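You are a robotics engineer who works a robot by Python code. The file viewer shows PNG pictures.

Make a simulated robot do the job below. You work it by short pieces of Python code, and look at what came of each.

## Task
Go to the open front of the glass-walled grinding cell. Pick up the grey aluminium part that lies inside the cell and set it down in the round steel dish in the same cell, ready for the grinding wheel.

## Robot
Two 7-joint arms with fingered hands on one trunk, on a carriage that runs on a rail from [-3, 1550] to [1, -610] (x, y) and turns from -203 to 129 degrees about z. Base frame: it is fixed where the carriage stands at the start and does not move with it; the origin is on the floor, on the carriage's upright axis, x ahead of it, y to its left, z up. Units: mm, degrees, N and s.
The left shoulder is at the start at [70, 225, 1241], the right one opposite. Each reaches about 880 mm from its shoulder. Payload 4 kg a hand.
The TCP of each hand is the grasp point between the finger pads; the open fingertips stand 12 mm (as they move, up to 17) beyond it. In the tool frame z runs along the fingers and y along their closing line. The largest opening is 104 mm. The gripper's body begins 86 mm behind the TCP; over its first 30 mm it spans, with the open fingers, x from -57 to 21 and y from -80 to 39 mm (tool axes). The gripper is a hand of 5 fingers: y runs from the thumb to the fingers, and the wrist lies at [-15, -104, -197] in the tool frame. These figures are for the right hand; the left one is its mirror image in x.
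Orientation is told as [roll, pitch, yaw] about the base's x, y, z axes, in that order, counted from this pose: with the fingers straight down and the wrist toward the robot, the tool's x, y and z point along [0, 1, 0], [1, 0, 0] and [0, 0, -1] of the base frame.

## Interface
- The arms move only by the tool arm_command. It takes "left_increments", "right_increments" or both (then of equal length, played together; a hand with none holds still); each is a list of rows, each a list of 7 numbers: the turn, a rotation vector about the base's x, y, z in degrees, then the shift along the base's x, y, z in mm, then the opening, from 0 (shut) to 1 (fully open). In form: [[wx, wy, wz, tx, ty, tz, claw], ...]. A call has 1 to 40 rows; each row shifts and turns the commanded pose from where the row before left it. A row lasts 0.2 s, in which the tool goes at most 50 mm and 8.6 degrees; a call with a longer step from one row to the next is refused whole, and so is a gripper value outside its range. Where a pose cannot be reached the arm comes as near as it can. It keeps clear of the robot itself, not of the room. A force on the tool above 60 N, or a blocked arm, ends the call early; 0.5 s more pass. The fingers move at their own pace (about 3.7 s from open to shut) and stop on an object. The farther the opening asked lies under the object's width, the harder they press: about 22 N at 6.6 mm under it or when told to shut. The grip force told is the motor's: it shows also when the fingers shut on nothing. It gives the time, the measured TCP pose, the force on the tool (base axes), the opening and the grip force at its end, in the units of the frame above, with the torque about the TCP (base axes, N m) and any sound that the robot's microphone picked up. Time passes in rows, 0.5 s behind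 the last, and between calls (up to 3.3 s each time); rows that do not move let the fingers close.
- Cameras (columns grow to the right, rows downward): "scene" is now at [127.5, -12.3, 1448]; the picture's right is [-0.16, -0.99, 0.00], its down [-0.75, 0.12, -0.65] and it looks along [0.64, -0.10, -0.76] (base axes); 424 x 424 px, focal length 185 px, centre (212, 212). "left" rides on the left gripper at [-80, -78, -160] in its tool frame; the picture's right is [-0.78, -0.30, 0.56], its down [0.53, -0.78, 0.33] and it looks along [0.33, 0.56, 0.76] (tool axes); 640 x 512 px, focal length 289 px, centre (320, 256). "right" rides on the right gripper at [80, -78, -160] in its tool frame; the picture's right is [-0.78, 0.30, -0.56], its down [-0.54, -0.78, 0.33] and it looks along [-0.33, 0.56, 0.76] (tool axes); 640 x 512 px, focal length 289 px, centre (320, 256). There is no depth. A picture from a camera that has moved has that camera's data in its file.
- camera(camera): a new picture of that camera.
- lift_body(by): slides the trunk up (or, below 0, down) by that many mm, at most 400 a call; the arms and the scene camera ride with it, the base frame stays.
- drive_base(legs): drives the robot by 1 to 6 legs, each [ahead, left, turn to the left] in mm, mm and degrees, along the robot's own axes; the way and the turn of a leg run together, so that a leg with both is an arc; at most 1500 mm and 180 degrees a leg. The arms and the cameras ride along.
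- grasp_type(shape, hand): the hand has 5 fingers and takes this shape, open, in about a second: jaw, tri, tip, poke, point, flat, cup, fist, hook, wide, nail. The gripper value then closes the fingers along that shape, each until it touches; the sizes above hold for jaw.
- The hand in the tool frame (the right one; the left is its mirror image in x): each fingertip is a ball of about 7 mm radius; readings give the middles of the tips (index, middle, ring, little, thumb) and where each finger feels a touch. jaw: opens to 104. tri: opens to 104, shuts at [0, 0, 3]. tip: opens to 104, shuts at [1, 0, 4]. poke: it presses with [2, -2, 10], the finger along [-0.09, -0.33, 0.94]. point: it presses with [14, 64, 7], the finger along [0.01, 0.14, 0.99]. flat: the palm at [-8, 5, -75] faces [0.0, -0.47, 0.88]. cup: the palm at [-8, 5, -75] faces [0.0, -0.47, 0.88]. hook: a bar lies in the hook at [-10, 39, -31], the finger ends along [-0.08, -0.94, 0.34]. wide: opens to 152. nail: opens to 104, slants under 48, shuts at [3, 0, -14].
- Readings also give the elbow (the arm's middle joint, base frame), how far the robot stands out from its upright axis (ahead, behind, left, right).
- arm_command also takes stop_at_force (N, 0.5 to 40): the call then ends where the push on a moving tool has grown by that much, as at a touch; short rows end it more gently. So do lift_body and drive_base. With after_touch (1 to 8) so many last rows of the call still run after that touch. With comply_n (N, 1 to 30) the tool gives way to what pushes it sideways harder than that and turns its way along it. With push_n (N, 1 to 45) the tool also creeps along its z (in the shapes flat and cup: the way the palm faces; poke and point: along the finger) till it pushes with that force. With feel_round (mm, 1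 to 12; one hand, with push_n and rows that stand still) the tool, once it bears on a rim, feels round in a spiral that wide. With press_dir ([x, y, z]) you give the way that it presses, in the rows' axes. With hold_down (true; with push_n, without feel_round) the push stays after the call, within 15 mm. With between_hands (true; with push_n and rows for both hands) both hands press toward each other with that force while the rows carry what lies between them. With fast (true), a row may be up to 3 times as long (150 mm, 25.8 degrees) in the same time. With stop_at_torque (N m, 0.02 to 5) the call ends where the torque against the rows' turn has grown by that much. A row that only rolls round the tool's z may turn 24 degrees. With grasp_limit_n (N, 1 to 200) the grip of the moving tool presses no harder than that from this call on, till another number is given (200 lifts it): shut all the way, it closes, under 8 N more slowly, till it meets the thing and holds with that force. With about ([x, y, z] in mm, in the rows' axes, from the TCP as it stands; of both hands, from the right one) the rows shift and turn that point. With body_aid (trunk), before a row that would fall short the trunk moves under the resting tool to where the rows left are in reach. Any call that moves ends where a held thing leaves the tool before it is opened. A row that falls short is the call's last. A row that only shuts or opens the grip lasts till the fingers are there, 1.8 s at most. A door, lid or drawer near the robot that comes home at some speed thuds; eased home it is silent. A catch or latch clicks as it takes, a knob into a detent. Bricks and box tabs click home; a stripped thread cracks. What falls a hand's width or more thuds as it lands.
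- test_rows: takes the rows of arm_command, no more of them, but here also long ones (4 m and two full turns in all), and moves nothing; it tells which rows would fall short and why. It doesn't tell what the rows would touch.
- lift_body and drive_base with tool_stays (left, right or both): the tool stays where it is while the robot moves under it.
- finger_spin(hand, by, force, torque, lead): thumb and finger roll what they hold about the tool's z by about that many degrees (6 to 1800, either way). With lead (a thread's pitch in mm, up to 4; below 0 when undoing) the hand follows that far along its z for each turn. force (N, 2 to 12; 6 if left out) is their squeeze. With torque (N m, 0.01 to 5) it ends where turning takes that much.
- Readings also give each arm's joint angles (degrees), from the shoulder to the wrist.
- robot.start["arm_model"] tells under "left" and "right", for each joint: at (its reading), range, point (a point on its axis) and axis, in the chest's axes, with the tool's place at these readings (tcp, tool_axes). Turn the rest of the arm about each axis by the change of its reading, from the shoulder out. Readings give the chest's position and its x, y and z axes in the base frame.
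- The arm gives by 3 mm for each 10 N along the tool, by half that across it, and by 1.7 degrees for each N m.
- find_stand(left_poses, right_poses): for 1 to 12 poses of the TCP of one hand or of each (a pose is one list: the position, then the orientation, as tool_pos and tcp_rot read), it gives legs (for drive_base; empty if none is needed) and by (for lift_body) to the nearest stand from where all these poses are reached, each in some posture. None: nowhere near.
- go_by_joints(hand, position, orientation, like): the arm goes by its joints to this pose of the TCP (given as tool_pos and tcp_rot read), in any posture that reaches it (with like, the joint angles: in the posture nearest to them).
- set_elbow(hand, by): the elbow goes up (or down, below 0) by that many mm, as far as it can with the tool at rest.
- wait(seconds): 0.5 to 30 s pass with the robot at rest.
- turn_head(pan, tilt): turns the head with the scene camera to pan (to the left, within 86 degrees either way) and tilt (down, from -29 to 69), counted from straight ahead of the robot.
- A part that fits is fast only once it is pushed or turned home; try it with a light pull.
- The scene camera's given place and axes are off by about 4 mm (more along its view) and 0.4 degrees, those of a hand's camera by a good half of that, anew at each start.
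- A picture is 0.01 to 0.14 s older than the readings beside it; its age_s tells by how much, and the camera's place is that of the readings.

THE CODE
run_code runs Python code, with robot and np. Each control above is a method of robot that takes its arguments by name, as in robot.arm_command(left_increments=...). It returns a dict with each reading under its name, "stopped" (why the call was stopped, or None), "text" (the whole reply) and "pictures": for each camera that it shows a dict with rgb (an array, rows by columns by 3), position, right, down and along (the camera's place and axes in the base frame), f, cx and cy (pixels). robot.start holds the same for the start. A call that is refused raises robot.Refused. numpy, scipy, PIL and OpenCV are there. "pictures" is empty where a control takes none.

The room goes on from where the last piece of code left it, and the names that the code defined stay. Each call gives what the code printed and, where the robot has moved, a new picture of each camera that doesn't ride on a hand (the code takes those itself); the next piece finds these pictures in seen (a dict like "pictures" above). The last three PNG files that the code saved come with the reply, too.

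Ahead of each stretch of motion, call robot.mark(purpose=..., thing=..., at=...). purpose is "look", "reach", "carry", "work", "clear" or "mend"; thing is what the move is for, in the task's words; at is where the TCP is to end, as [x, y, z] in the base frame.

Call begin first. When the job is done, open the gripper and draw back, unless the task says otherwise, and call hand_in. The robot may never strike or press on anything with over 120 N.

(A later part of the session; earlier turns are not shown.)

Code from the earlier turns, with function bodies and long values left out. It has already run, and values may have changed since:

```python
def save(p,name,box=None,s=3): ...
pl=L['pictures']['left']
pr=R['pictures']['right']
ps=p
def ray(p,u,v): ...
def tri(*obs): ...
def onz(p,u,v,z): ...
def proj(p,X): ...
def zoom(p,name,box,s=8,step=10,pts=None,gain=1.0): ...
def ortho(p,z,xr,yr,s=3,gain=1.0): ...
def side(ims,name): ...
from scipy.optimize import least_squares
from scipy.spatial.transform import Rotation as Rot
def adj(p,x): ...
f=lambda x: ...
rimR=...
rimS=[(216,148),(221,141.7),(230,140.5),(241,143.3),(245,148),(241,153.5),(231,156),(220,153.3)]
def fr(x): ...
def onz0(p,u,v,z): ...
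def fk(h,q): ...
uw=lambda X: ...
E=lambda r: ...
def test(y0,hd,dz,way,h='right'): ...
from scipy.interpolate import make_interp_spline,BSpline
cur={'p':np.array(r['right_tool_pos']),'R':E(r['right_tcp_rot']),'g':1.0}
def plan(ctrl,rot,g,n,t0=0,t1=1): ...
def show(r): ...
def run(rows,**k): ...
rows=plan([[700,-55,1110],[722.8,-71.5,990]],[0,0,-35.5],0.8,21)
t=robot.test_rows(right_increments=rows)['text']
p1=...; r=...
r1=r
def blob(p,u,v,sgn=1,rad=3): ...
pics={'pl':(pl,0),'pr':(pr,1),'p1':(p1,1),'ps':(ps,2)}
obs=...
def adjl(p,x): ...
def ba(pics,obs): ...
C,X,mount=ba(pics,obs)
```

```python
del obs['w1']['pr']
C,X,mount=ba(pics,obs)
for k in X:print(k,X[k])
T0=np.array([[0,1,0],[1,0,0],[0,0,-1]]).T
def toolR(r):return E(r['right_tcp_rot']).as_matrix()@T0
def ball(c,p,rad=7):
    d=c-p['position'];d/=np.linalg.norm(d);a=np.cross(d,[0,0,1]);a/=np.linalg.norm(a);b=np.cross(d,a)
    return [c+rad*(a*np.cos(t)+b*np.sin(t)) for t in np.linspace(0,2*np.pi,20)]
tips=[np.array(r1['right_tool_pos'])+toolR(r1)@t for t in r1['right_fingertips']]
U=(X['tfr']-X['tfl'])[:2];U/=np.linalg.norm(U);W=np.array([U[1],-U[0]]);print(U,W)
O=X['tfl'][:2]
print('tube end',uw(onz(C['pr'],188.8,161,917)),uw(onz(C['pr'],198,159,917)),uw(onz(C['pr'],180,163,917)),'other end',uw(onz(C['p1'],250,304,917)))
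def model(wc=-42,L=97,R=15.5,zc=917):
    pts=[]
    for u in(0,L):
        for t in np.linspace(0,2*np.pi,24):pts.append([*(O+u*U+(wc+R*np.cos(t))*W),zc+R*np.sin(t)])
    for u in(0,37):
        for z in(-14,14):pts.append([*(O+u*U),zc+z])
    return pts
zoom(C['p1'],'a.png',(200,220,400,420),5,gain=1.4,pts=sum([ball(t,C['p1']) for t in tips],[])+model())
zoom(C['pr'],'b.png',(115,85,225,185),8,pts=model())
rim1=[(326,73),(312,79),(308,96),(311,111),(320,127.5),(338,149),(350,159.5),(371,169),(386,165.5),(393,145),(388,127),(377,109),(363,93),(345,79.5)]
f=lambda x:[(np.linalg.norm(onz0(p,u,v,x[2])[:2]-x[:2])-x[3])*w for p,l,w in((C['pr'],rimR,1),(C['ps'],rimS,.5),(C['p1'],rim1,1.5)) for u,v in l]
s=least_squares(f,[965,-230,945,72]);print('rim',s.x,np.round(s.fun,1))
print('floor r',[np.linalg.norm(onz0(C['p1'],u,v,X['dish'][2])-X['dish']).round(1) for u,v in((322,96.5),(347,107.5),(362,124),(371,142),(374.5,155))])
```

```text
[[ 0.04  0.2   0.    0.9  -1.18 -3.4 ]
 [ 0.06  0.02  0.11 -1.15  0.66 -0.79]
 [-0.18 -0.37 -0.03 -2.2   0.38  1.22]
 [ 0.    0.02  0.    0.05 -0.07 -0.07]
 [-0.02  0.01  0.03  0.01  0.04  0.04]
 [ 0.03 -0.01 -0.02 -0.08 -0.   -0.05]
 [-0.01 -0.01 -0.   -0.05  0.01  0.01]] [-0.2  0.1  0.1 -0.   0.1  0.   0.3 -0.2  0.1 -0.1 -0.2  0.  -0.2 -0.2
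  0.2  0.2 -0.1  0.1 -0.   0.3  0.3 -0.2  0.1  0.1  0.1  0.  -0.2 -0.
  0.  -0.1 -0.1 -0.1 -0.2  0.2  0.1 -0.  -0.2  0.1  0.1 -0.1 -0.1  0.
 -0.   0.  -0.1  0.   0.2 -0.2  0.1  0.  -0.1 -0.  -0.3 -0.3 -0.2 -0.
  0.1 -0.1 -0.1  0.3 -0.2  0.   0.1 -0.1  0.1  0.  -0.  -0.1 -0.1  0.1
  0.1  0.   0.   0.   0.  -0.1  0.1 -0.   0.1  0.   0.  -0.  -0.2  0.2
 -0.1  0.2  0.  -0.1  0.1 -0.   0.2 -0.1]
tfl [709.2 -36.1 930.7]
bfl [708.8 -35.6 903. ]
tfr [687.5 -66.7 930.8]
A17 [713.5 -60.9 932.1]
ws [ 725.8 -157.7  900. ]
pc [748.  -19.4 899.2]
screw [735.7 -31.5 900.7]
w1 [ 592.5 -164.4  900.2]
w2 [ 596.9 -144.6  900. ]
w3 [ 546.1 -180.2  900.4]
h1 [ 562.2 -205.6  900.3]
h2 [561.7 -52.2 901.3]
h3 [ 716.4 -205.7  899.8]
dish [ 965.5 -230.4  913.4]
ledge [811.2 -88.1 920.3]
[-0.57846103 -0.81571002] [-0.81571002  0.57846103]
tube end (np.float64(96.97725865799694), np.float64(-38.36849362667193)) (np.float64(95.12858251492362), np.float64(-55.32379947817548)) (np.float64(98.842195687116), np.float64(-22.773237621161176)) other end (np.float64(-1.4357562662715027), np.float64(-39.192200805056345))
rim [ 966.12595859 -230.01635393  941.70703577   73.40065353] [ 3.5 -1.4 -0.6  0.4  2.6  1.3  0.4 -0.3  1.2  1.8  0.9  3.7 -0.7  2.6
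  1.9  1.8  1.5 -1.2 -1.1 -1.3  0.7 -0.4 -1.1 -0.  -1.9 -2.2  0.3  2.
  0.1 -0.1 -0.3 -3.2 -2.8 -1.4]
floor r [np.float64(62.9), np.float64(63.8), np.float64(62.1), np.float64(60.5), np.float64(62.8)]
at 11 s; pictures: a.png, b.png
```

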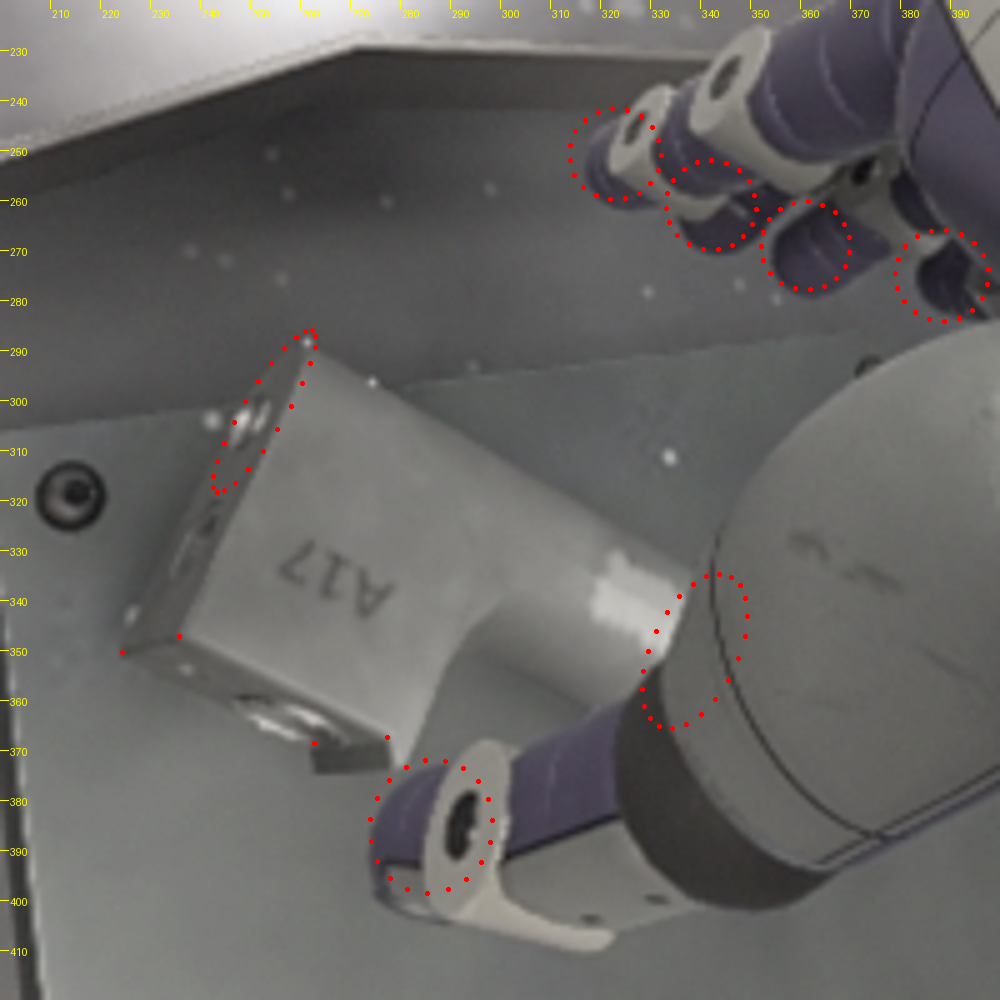

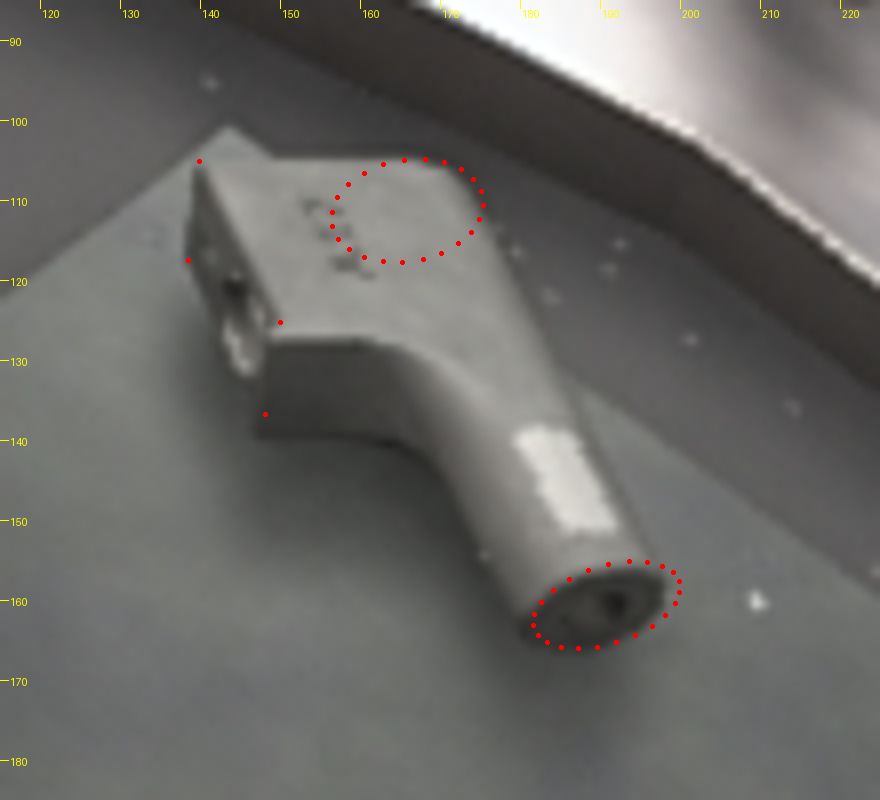

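```python
G=np.array([*(O+25*U-27.5*W),917.5]);print(G)
rows=plan([[G[0]+.5,G[1],965],G+[.5,0,0]],[0,0,-35.4],0.76,8)
t=robot.test_rows(right_increments=rows)['text'];print(t)
if t.startswith('every'):
    robot.mark(purpose='reach',thing='grey aluminium part',at=G.tolist())
    r=run(rows)
    if not r['stopped'] and np.linalg.norm(r['right_force'])<5:
        r=run([[0,0,0,0,0,0,0.0],[0,0,0,0,0,0,0.0]])
    r2=r;p2=r['pictures'].get('right') or robot.camera(camera='right')['pictures']['right']
    zoom(adjl(p2,mount[1]),'a.png',(220,190,440,430),4.5,gain=1.4,pts=model(-39,97,16,916))
```

```text
[717.17049988 -72.40042881 917.5       ]
every row is in reach
right fingertips at the last pose, as now bent (base frame): [[760.0, -95.0, 911.0], [751.0, -109.0, 913.0], [742.0, -123.0, 917.0], [733.0, -136.0, 932.0], [676.0, -43.0, 914.0]]
stopped None
t: 12.5
right_tool_pos: [716.9, -70.7, 916.1]
right_tcp_rot: [0.2, 0.1, -35.5]
right_force: [0.3, -0.2, -0.8]
right_torque: [-0.01, 0.01, 0.0]
right_finger_gap: 78.5
right_grasp_force: 0.1
right_shape: jaw
right_fingertips: [[6.4, 47.0, 4.4], [-10.6, 46.5, 3.5], [-26.9, 47.3, -0.6], [-42.8, 49.1, -15.4], [0.6, -47.2, 3.4]]
right_joint angles: [-42.3, 67.6, 35.4, 106.6, -143.4, 97.9, -72.5]
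right_elbow: [511.2, -322.4, 1141.2]
right joints allow a turn about the tool's z of: [360.0, -80.0]
trunk travel left (down, up): [-736.0, 204.0]
chest position: [-0.6, -141.7, 1239.6]
stopped None
t: 15.2
right_tool_pos: [715.5, -69.9, 915.1]
right_tcp_rot: [0.2, 0.1, -35.5]
right_force: [-0.1, 0.2, -1.2]
right_mean force: [0.14, 0.01, -0.06]
right_torque: [-0.02, 0.02, 0.01]
right_finger_gap: 45.3
right_grasp_force: 22.1
right_shape: jaw
right_fingertips: [[6.0, 31.3, 4.1], [-11.7, 31.4, 3.3], [-28.2, 31.2, -0.6], [-43.4, 26.3, -12.3], [0.5, -28.2, 2.0]]
right_touch: [[6.2, 26.6, 3.3], [-11.7, 27.1, 2.8], [-27.1, 25.5, 0.9], -, [0.1, -28.1, -3.6]]
right_joint angles: [-42.2, 67.8, 35.1, 106.5, -143.3, 97.9, -72.4]
right_elbow: [512.5, -321.9, 1144.5]
right joints allow a turn about the tool's z of: [360.0, -80.0]
trunk travel left (down, up): [-736.0, 204.0]
chest position: [-0.2, -141.6, 1239.6]
at 15 s; pictures: scene, a.png
```

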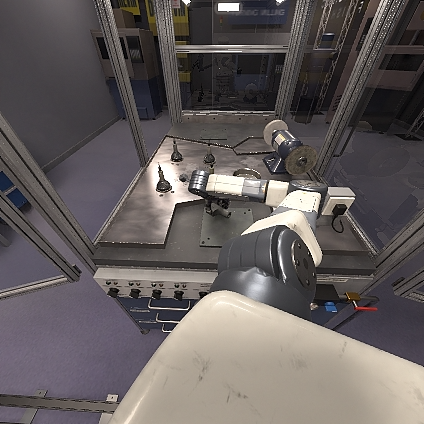

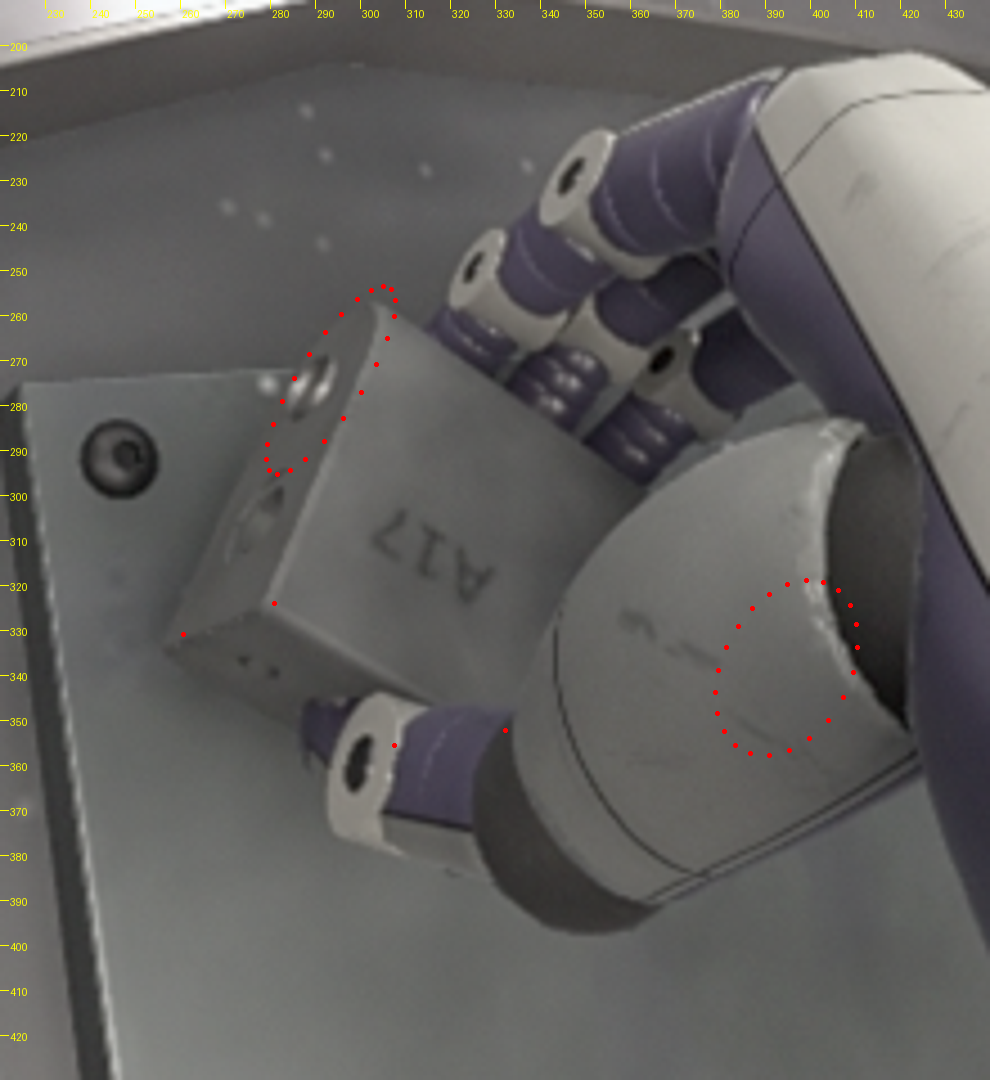

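```python
yw=-10
D=np.array([965.7,-230.2]);Ud=np.array([np.sin(np.radians(yw)),-np.cos(np.radians(yw))]);Wd=np.array([Ud[1],-Ud[0]])
T=D-22*Ud-3*Wd;print(T)
rows=plan([[cur['p'][0],cur['p'][1],1015],[935,-190,1025],[*T,982]],[0,0,yw],0.0,18,t0=.2,t1=.95)
t=robot.test_rows(right_increments=rows+[[0,0,0,0,0,-10,0]]*6)['text'];print(t)
if t.startswith('every'):
    robot.mark(purpose='carry',thing='grey aluminium part to the round steel dish',at=[*map(float,T),929])
    r=run(rows)
    r3=r;p3=r['pictures'].get('right') or robot.camera(camera='right')['pictures']['right']
    save(p3,'b.png',None,1.6)
    circ=lambda c,R,z:[[c[0]+R*np.cos(t),c[1]+R*np.sin(t),z] for t in np.linspace(0,2*np.pi,48)]
    Mt=(np.array(model(-39,97,16,916))+[-1.2,.9,0]-r2['right_tool_pos'])@toolR(r2)
    held=lambda r:list(Mt@toolR(r).T+r['right_tool_pos'])
    zoom(adjl(p3,mount[1]),'a.png',(180,190,440,440),4,gain=1.4,pts=held(r)+circ(D,73,942)+circ(D,62.5,913.4))
```

```text
[ 972.47468317 -209.05517397]
every row is in reach
right fingertips at the last pose, as now bent (base frame): [[1003.0, -208.0, 918.0], [1001.0, -225.0, 918.0], [998.0, -241.0, 921.0], [991.0, -255.0, 933.0], [945.0, -203.0, 920.0]]
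stopped None
t: 19.2
right_tool_pos: [971.6, -210.0, 981.1]
right_tcp_rot: [0.1, 0.4, -10.2]
right_force: [-0.1, 0.2, -3.1]
right_torque: [0.03, 0.0, -0.01]
right_finger_gap: 45.2
right_grasp_force: 21.9
right_shape: jaw
right_fingertips: [[6.0, 31.3, 4.1], [-10.7, 32.6, 4.3], [-27.9, 31.0, -0.5], [-43.4, 26.3, -12.3], [-0.4, -28.2, 2.2]]
right_touch: [[6.0, 27.6, 2.5], [-10.5, 26.9, 3.3], [-26.7, 25.9, 1.4], -, [-0.6, -28.1, -4.3]]
right_joint angles: [-36.5, 83.7, 34.6, 38.2, -110.1, 52.1, -147.8]
right_elbow: [554.3, -269.2, 1207.1]
right joints allow a turn about the tool's z of: [30.0, -10.0]
trunk travel left (down, up): [-736.0, 204.0]
chest position: [1.2, -141.5, 1240.2]
at 19 s; pictures: scene, b.png, a.png
```

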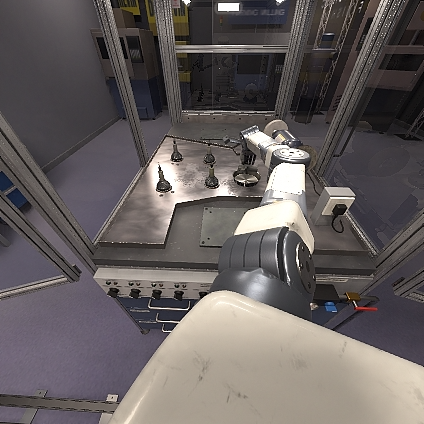

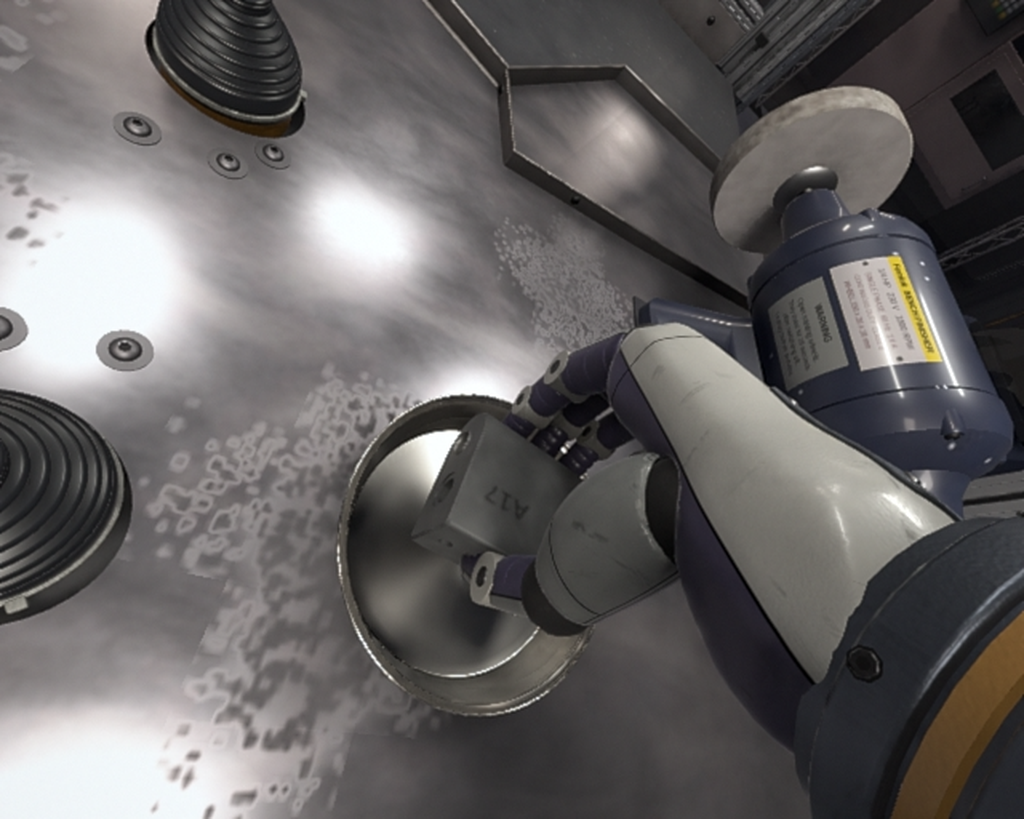

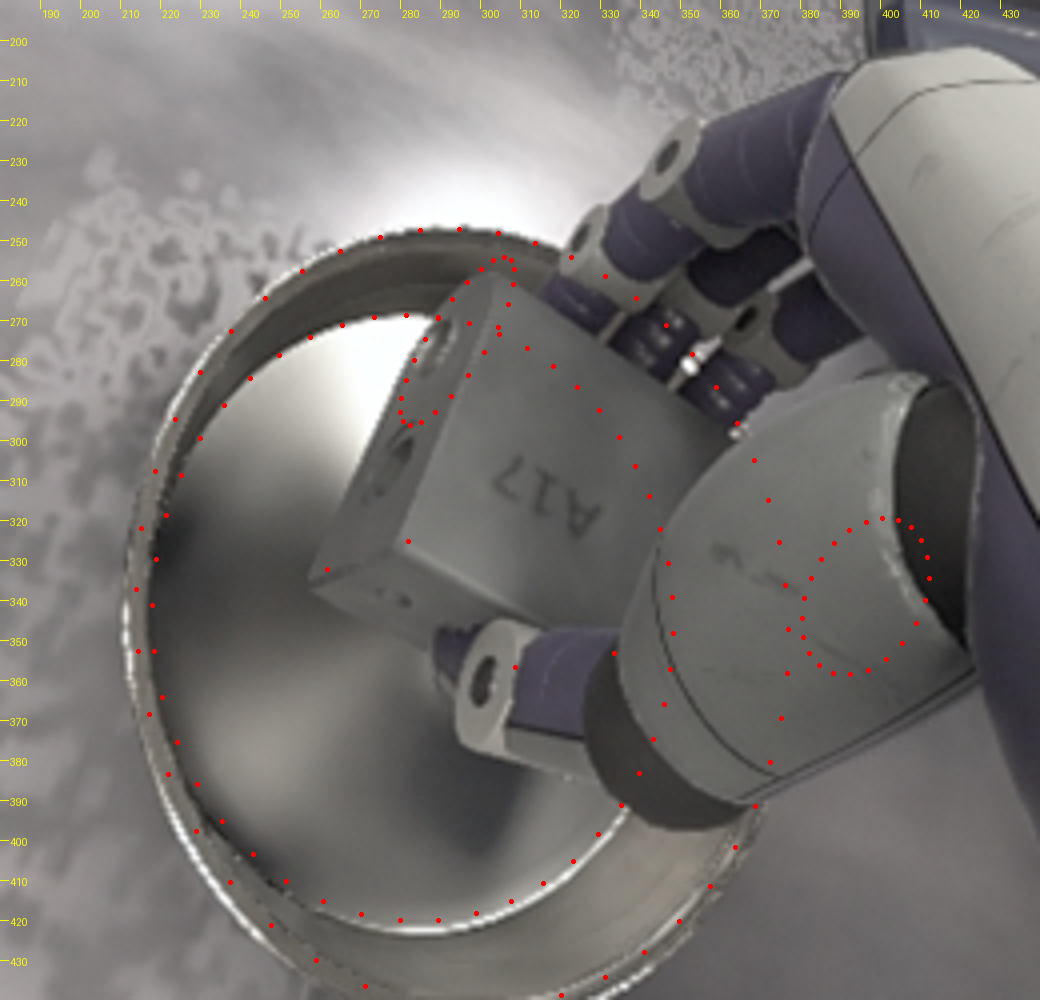

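```python
robot.mark(purpose='carry',thing='grey aluminium part into the round steel dish',at=[*map(float,T),928])
rows=[[0,0,0,0,0,-d,0.0] for d in [5]*9+[4,3,2,1.5,1.5,1.5,1.5]]
r=run(rows,stop_at_force=4)
r4=r;p4=r['pictures'].get('right') or robot.camera(camera='right')['pictures']['right']
zoom(adjl(p4,mount[1]),'a.png',(190,170,450,440),4,gain=1.4,pts=circ(D,73,942)+circ(D,62.5,913.4))
```

```text
stopped stopped in row 13 (right hand): the force on the tool changed by as much as was asked; the commanded pose now lies on the row's line, as far along as the tool got
t: 22.4
right_tool_pos: [971.0, -207.6, 931.7]
right_tcp_rot: [0.1, 0.4, -10.2]
right_force: [0.0, -0.3, -1.5]
right_torque: [0.04, -0.01, -0.02]
right_finger_gap: 45.7
right_grasp_force: 21.7
right_shape: jaw
right_fingertips: [[5.0, 30.9, 4.4], [-11.6, 30.6, 4.3], [-27.9, 31.0, -0.5], [-43.4, 26.3, -12.3], [-0.4, -28.2, 2.2]]
right_touch: [[6.2, 26.9, 3.8], [-10.5, 27.8, 2.8], [-27.3, 25.7, 0.8], -, [-0.7, -28.9, -3.2]]
right_joint angles: [-11.6, 84.4, -4.6, 34.0, -99.1, 43.5, -146.9]
right_elbow: [559.9, -256.3, 1202.2]
right joints allow a turn about the tool's z of: [30.0, -10.0]
trunk travel left (down, up): [-735.0, 205.0]
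chest position: [0.9, -141.6, 1239.9]
stopped in row 13 (right hand): the force on the tool changed by as much as was asked; the commanded pose now lies on the row's line, as far along as the tool got
at 22 s; pictures: scene, a.png
```

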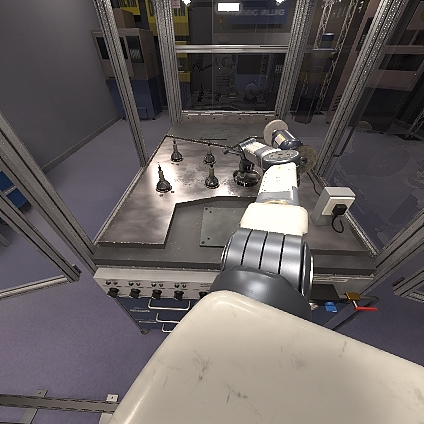

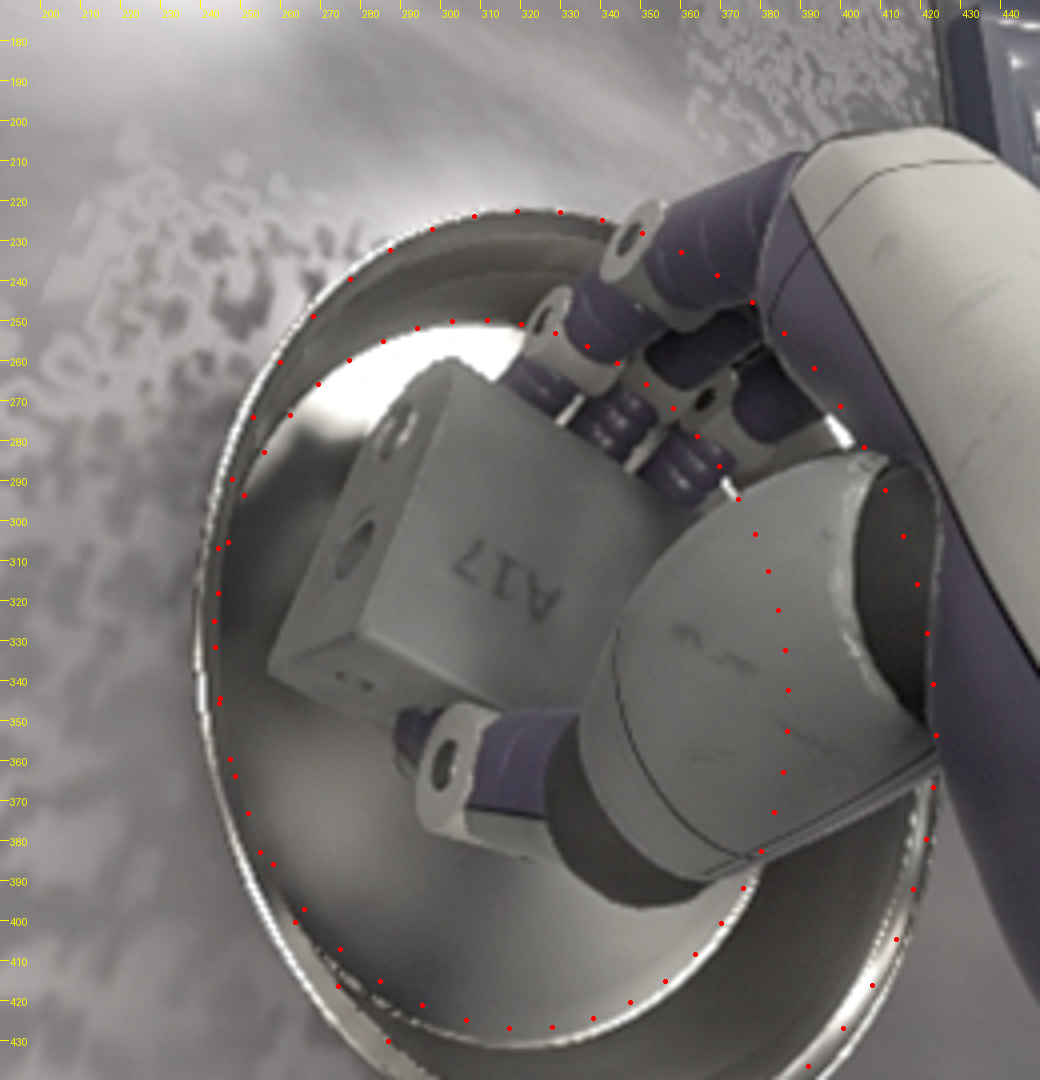

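```python
F=[680,-190,1090]
robot.mark(purpose='clear',thing='grey aluminium part in the round steel dish',at=F)
r=run([[0,0,0,0,0,0,0.71]])
rows=plan([[cur['p'][0],cur['p'][1],985],[cur['p'][0]-5,cur['p'][1],1055],F],[0,0,yw],0.71,16)
t=robot.test_rows(right_increments=rows)['text'];print(t)
if t.startswith('every') and r['right_finger_gap']>68 and 'right_touch' not in r['text']:
    r=run(rows)
p5=r['pictures'].get('right') or robot.camera(camera='right')['pictures']['right']
save(p5,'b.png',None,1.6)
q=adjl(p5,mount[1]);u,v=proj(q,[*D,925]).astype(int)
zoom(q,'a.png',(u-65,v-65,u+65,v+65),7.5,gain=1.3,pts=circ(D,73,942))
```

```text
stopped None
t: 24.2
right_tool_pos: [970.5, -208.9, 930.6]
right_tcp_rot: [0.1, 0.4, -10.2]
right_force: [0.2, 0.8, -0.9]
right_mean force: [-0.04, -0.05, -0.29]
right_torque: [0.03, 0.0, -0.03]
right_finger_gap: 73.4
right_grasp_force: 0.2
right_shape: jaw
right_fingertips: [[6.2, 44.4, 4.2], [-11.5, 43.9, 4.4], [-27.0, 43.8, 0.3], [-41.7, 42.9, -13.6], [-0.9, -45.4, 2.5]]
right_joint angles: [-10.3, 84.0, -5.0, 33.7, -99.8, 43.7, -147.0]
right_elbow: [555.6, -252.0, 1197.4]
right joints allow a turn about the tool's z of: [30.0, -10.0]
trunk travel left (down, up): [-735.0, 205.0]
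chest position: [0.4, -141.0, 1240.0]
every row is in reach
right fingertips at the last pose, as now bent (base frame): [[725.0, -192.0, 1086.0], [722.0, -209.0, 1086.0], [720.0, -225.0, 1090.0], [716.0, -239.0, 1103.0], [636.0, -184.0, 1086.0]]
stopped None
t: 27.9
right_tool_pos: [681.2, -192.7, 1087.7]
right_tcp_rot: [0.0, -0.4, -9.7]
right_force: [0.2, 0.0, 0.3]
right_torque: [0.01, 0.0, 0.0]
right_finger_gap: 73.4
right_grasp_force: 0.0
right_shape: jaw
right_fingertips: [[6.2, 44.4, 4.2], [-11.5, 43.9, 4.4], [-27.0, 43.8, 0.3], [-41.7, 42.9, -13.6], [-0.9, -45.4, 2.5]]
right_joint angles: [-47.4, 45.8, 86.1, 124.4, -136.9, 108.4, -130.5]
right_elbow: [427.1, -392.7, 1089.5]
right joints allow a turn about the tool's z of: [20.0, -40.0]
trunk travel left (down, up): [-735.0, 205.0]
chest position: [0.4, -141.0, 1240.2]
at 28 s; pictures: scene, b.png, a.png
```

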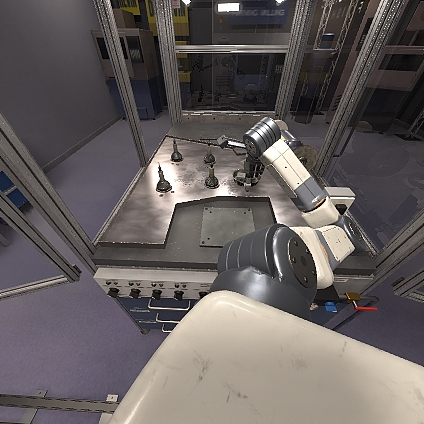

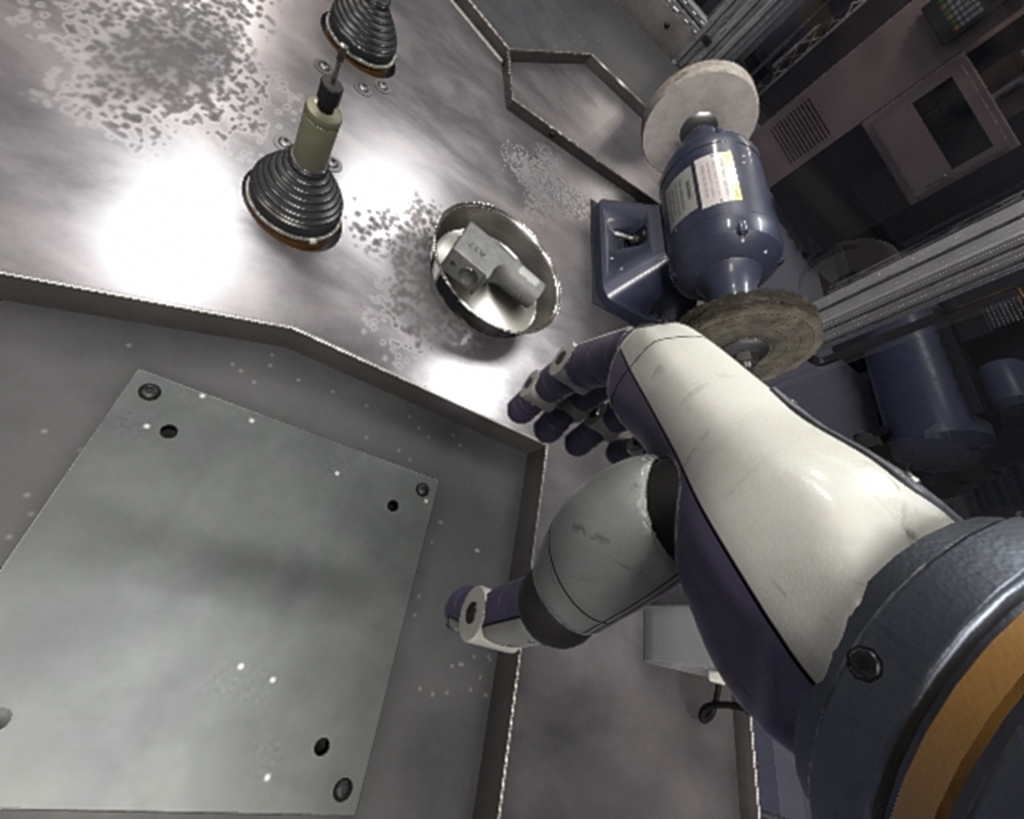

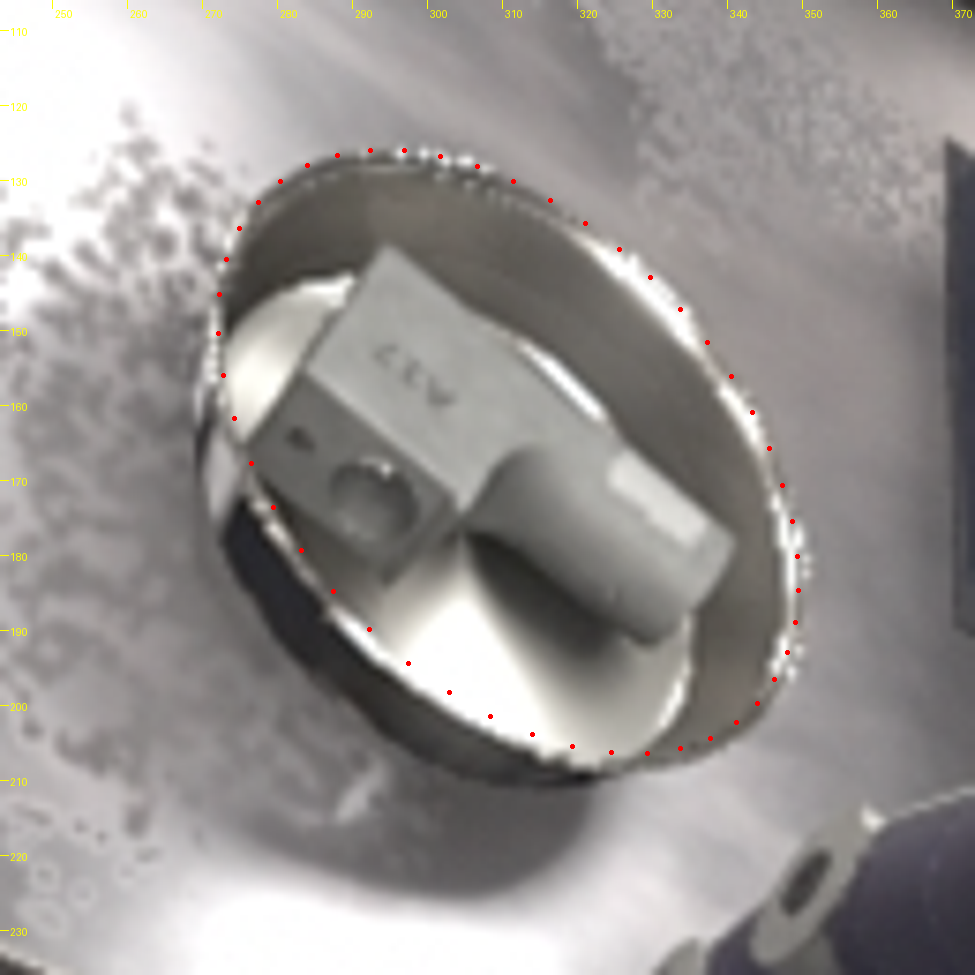

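Request:
hand_in()

```text
Handed in.
```

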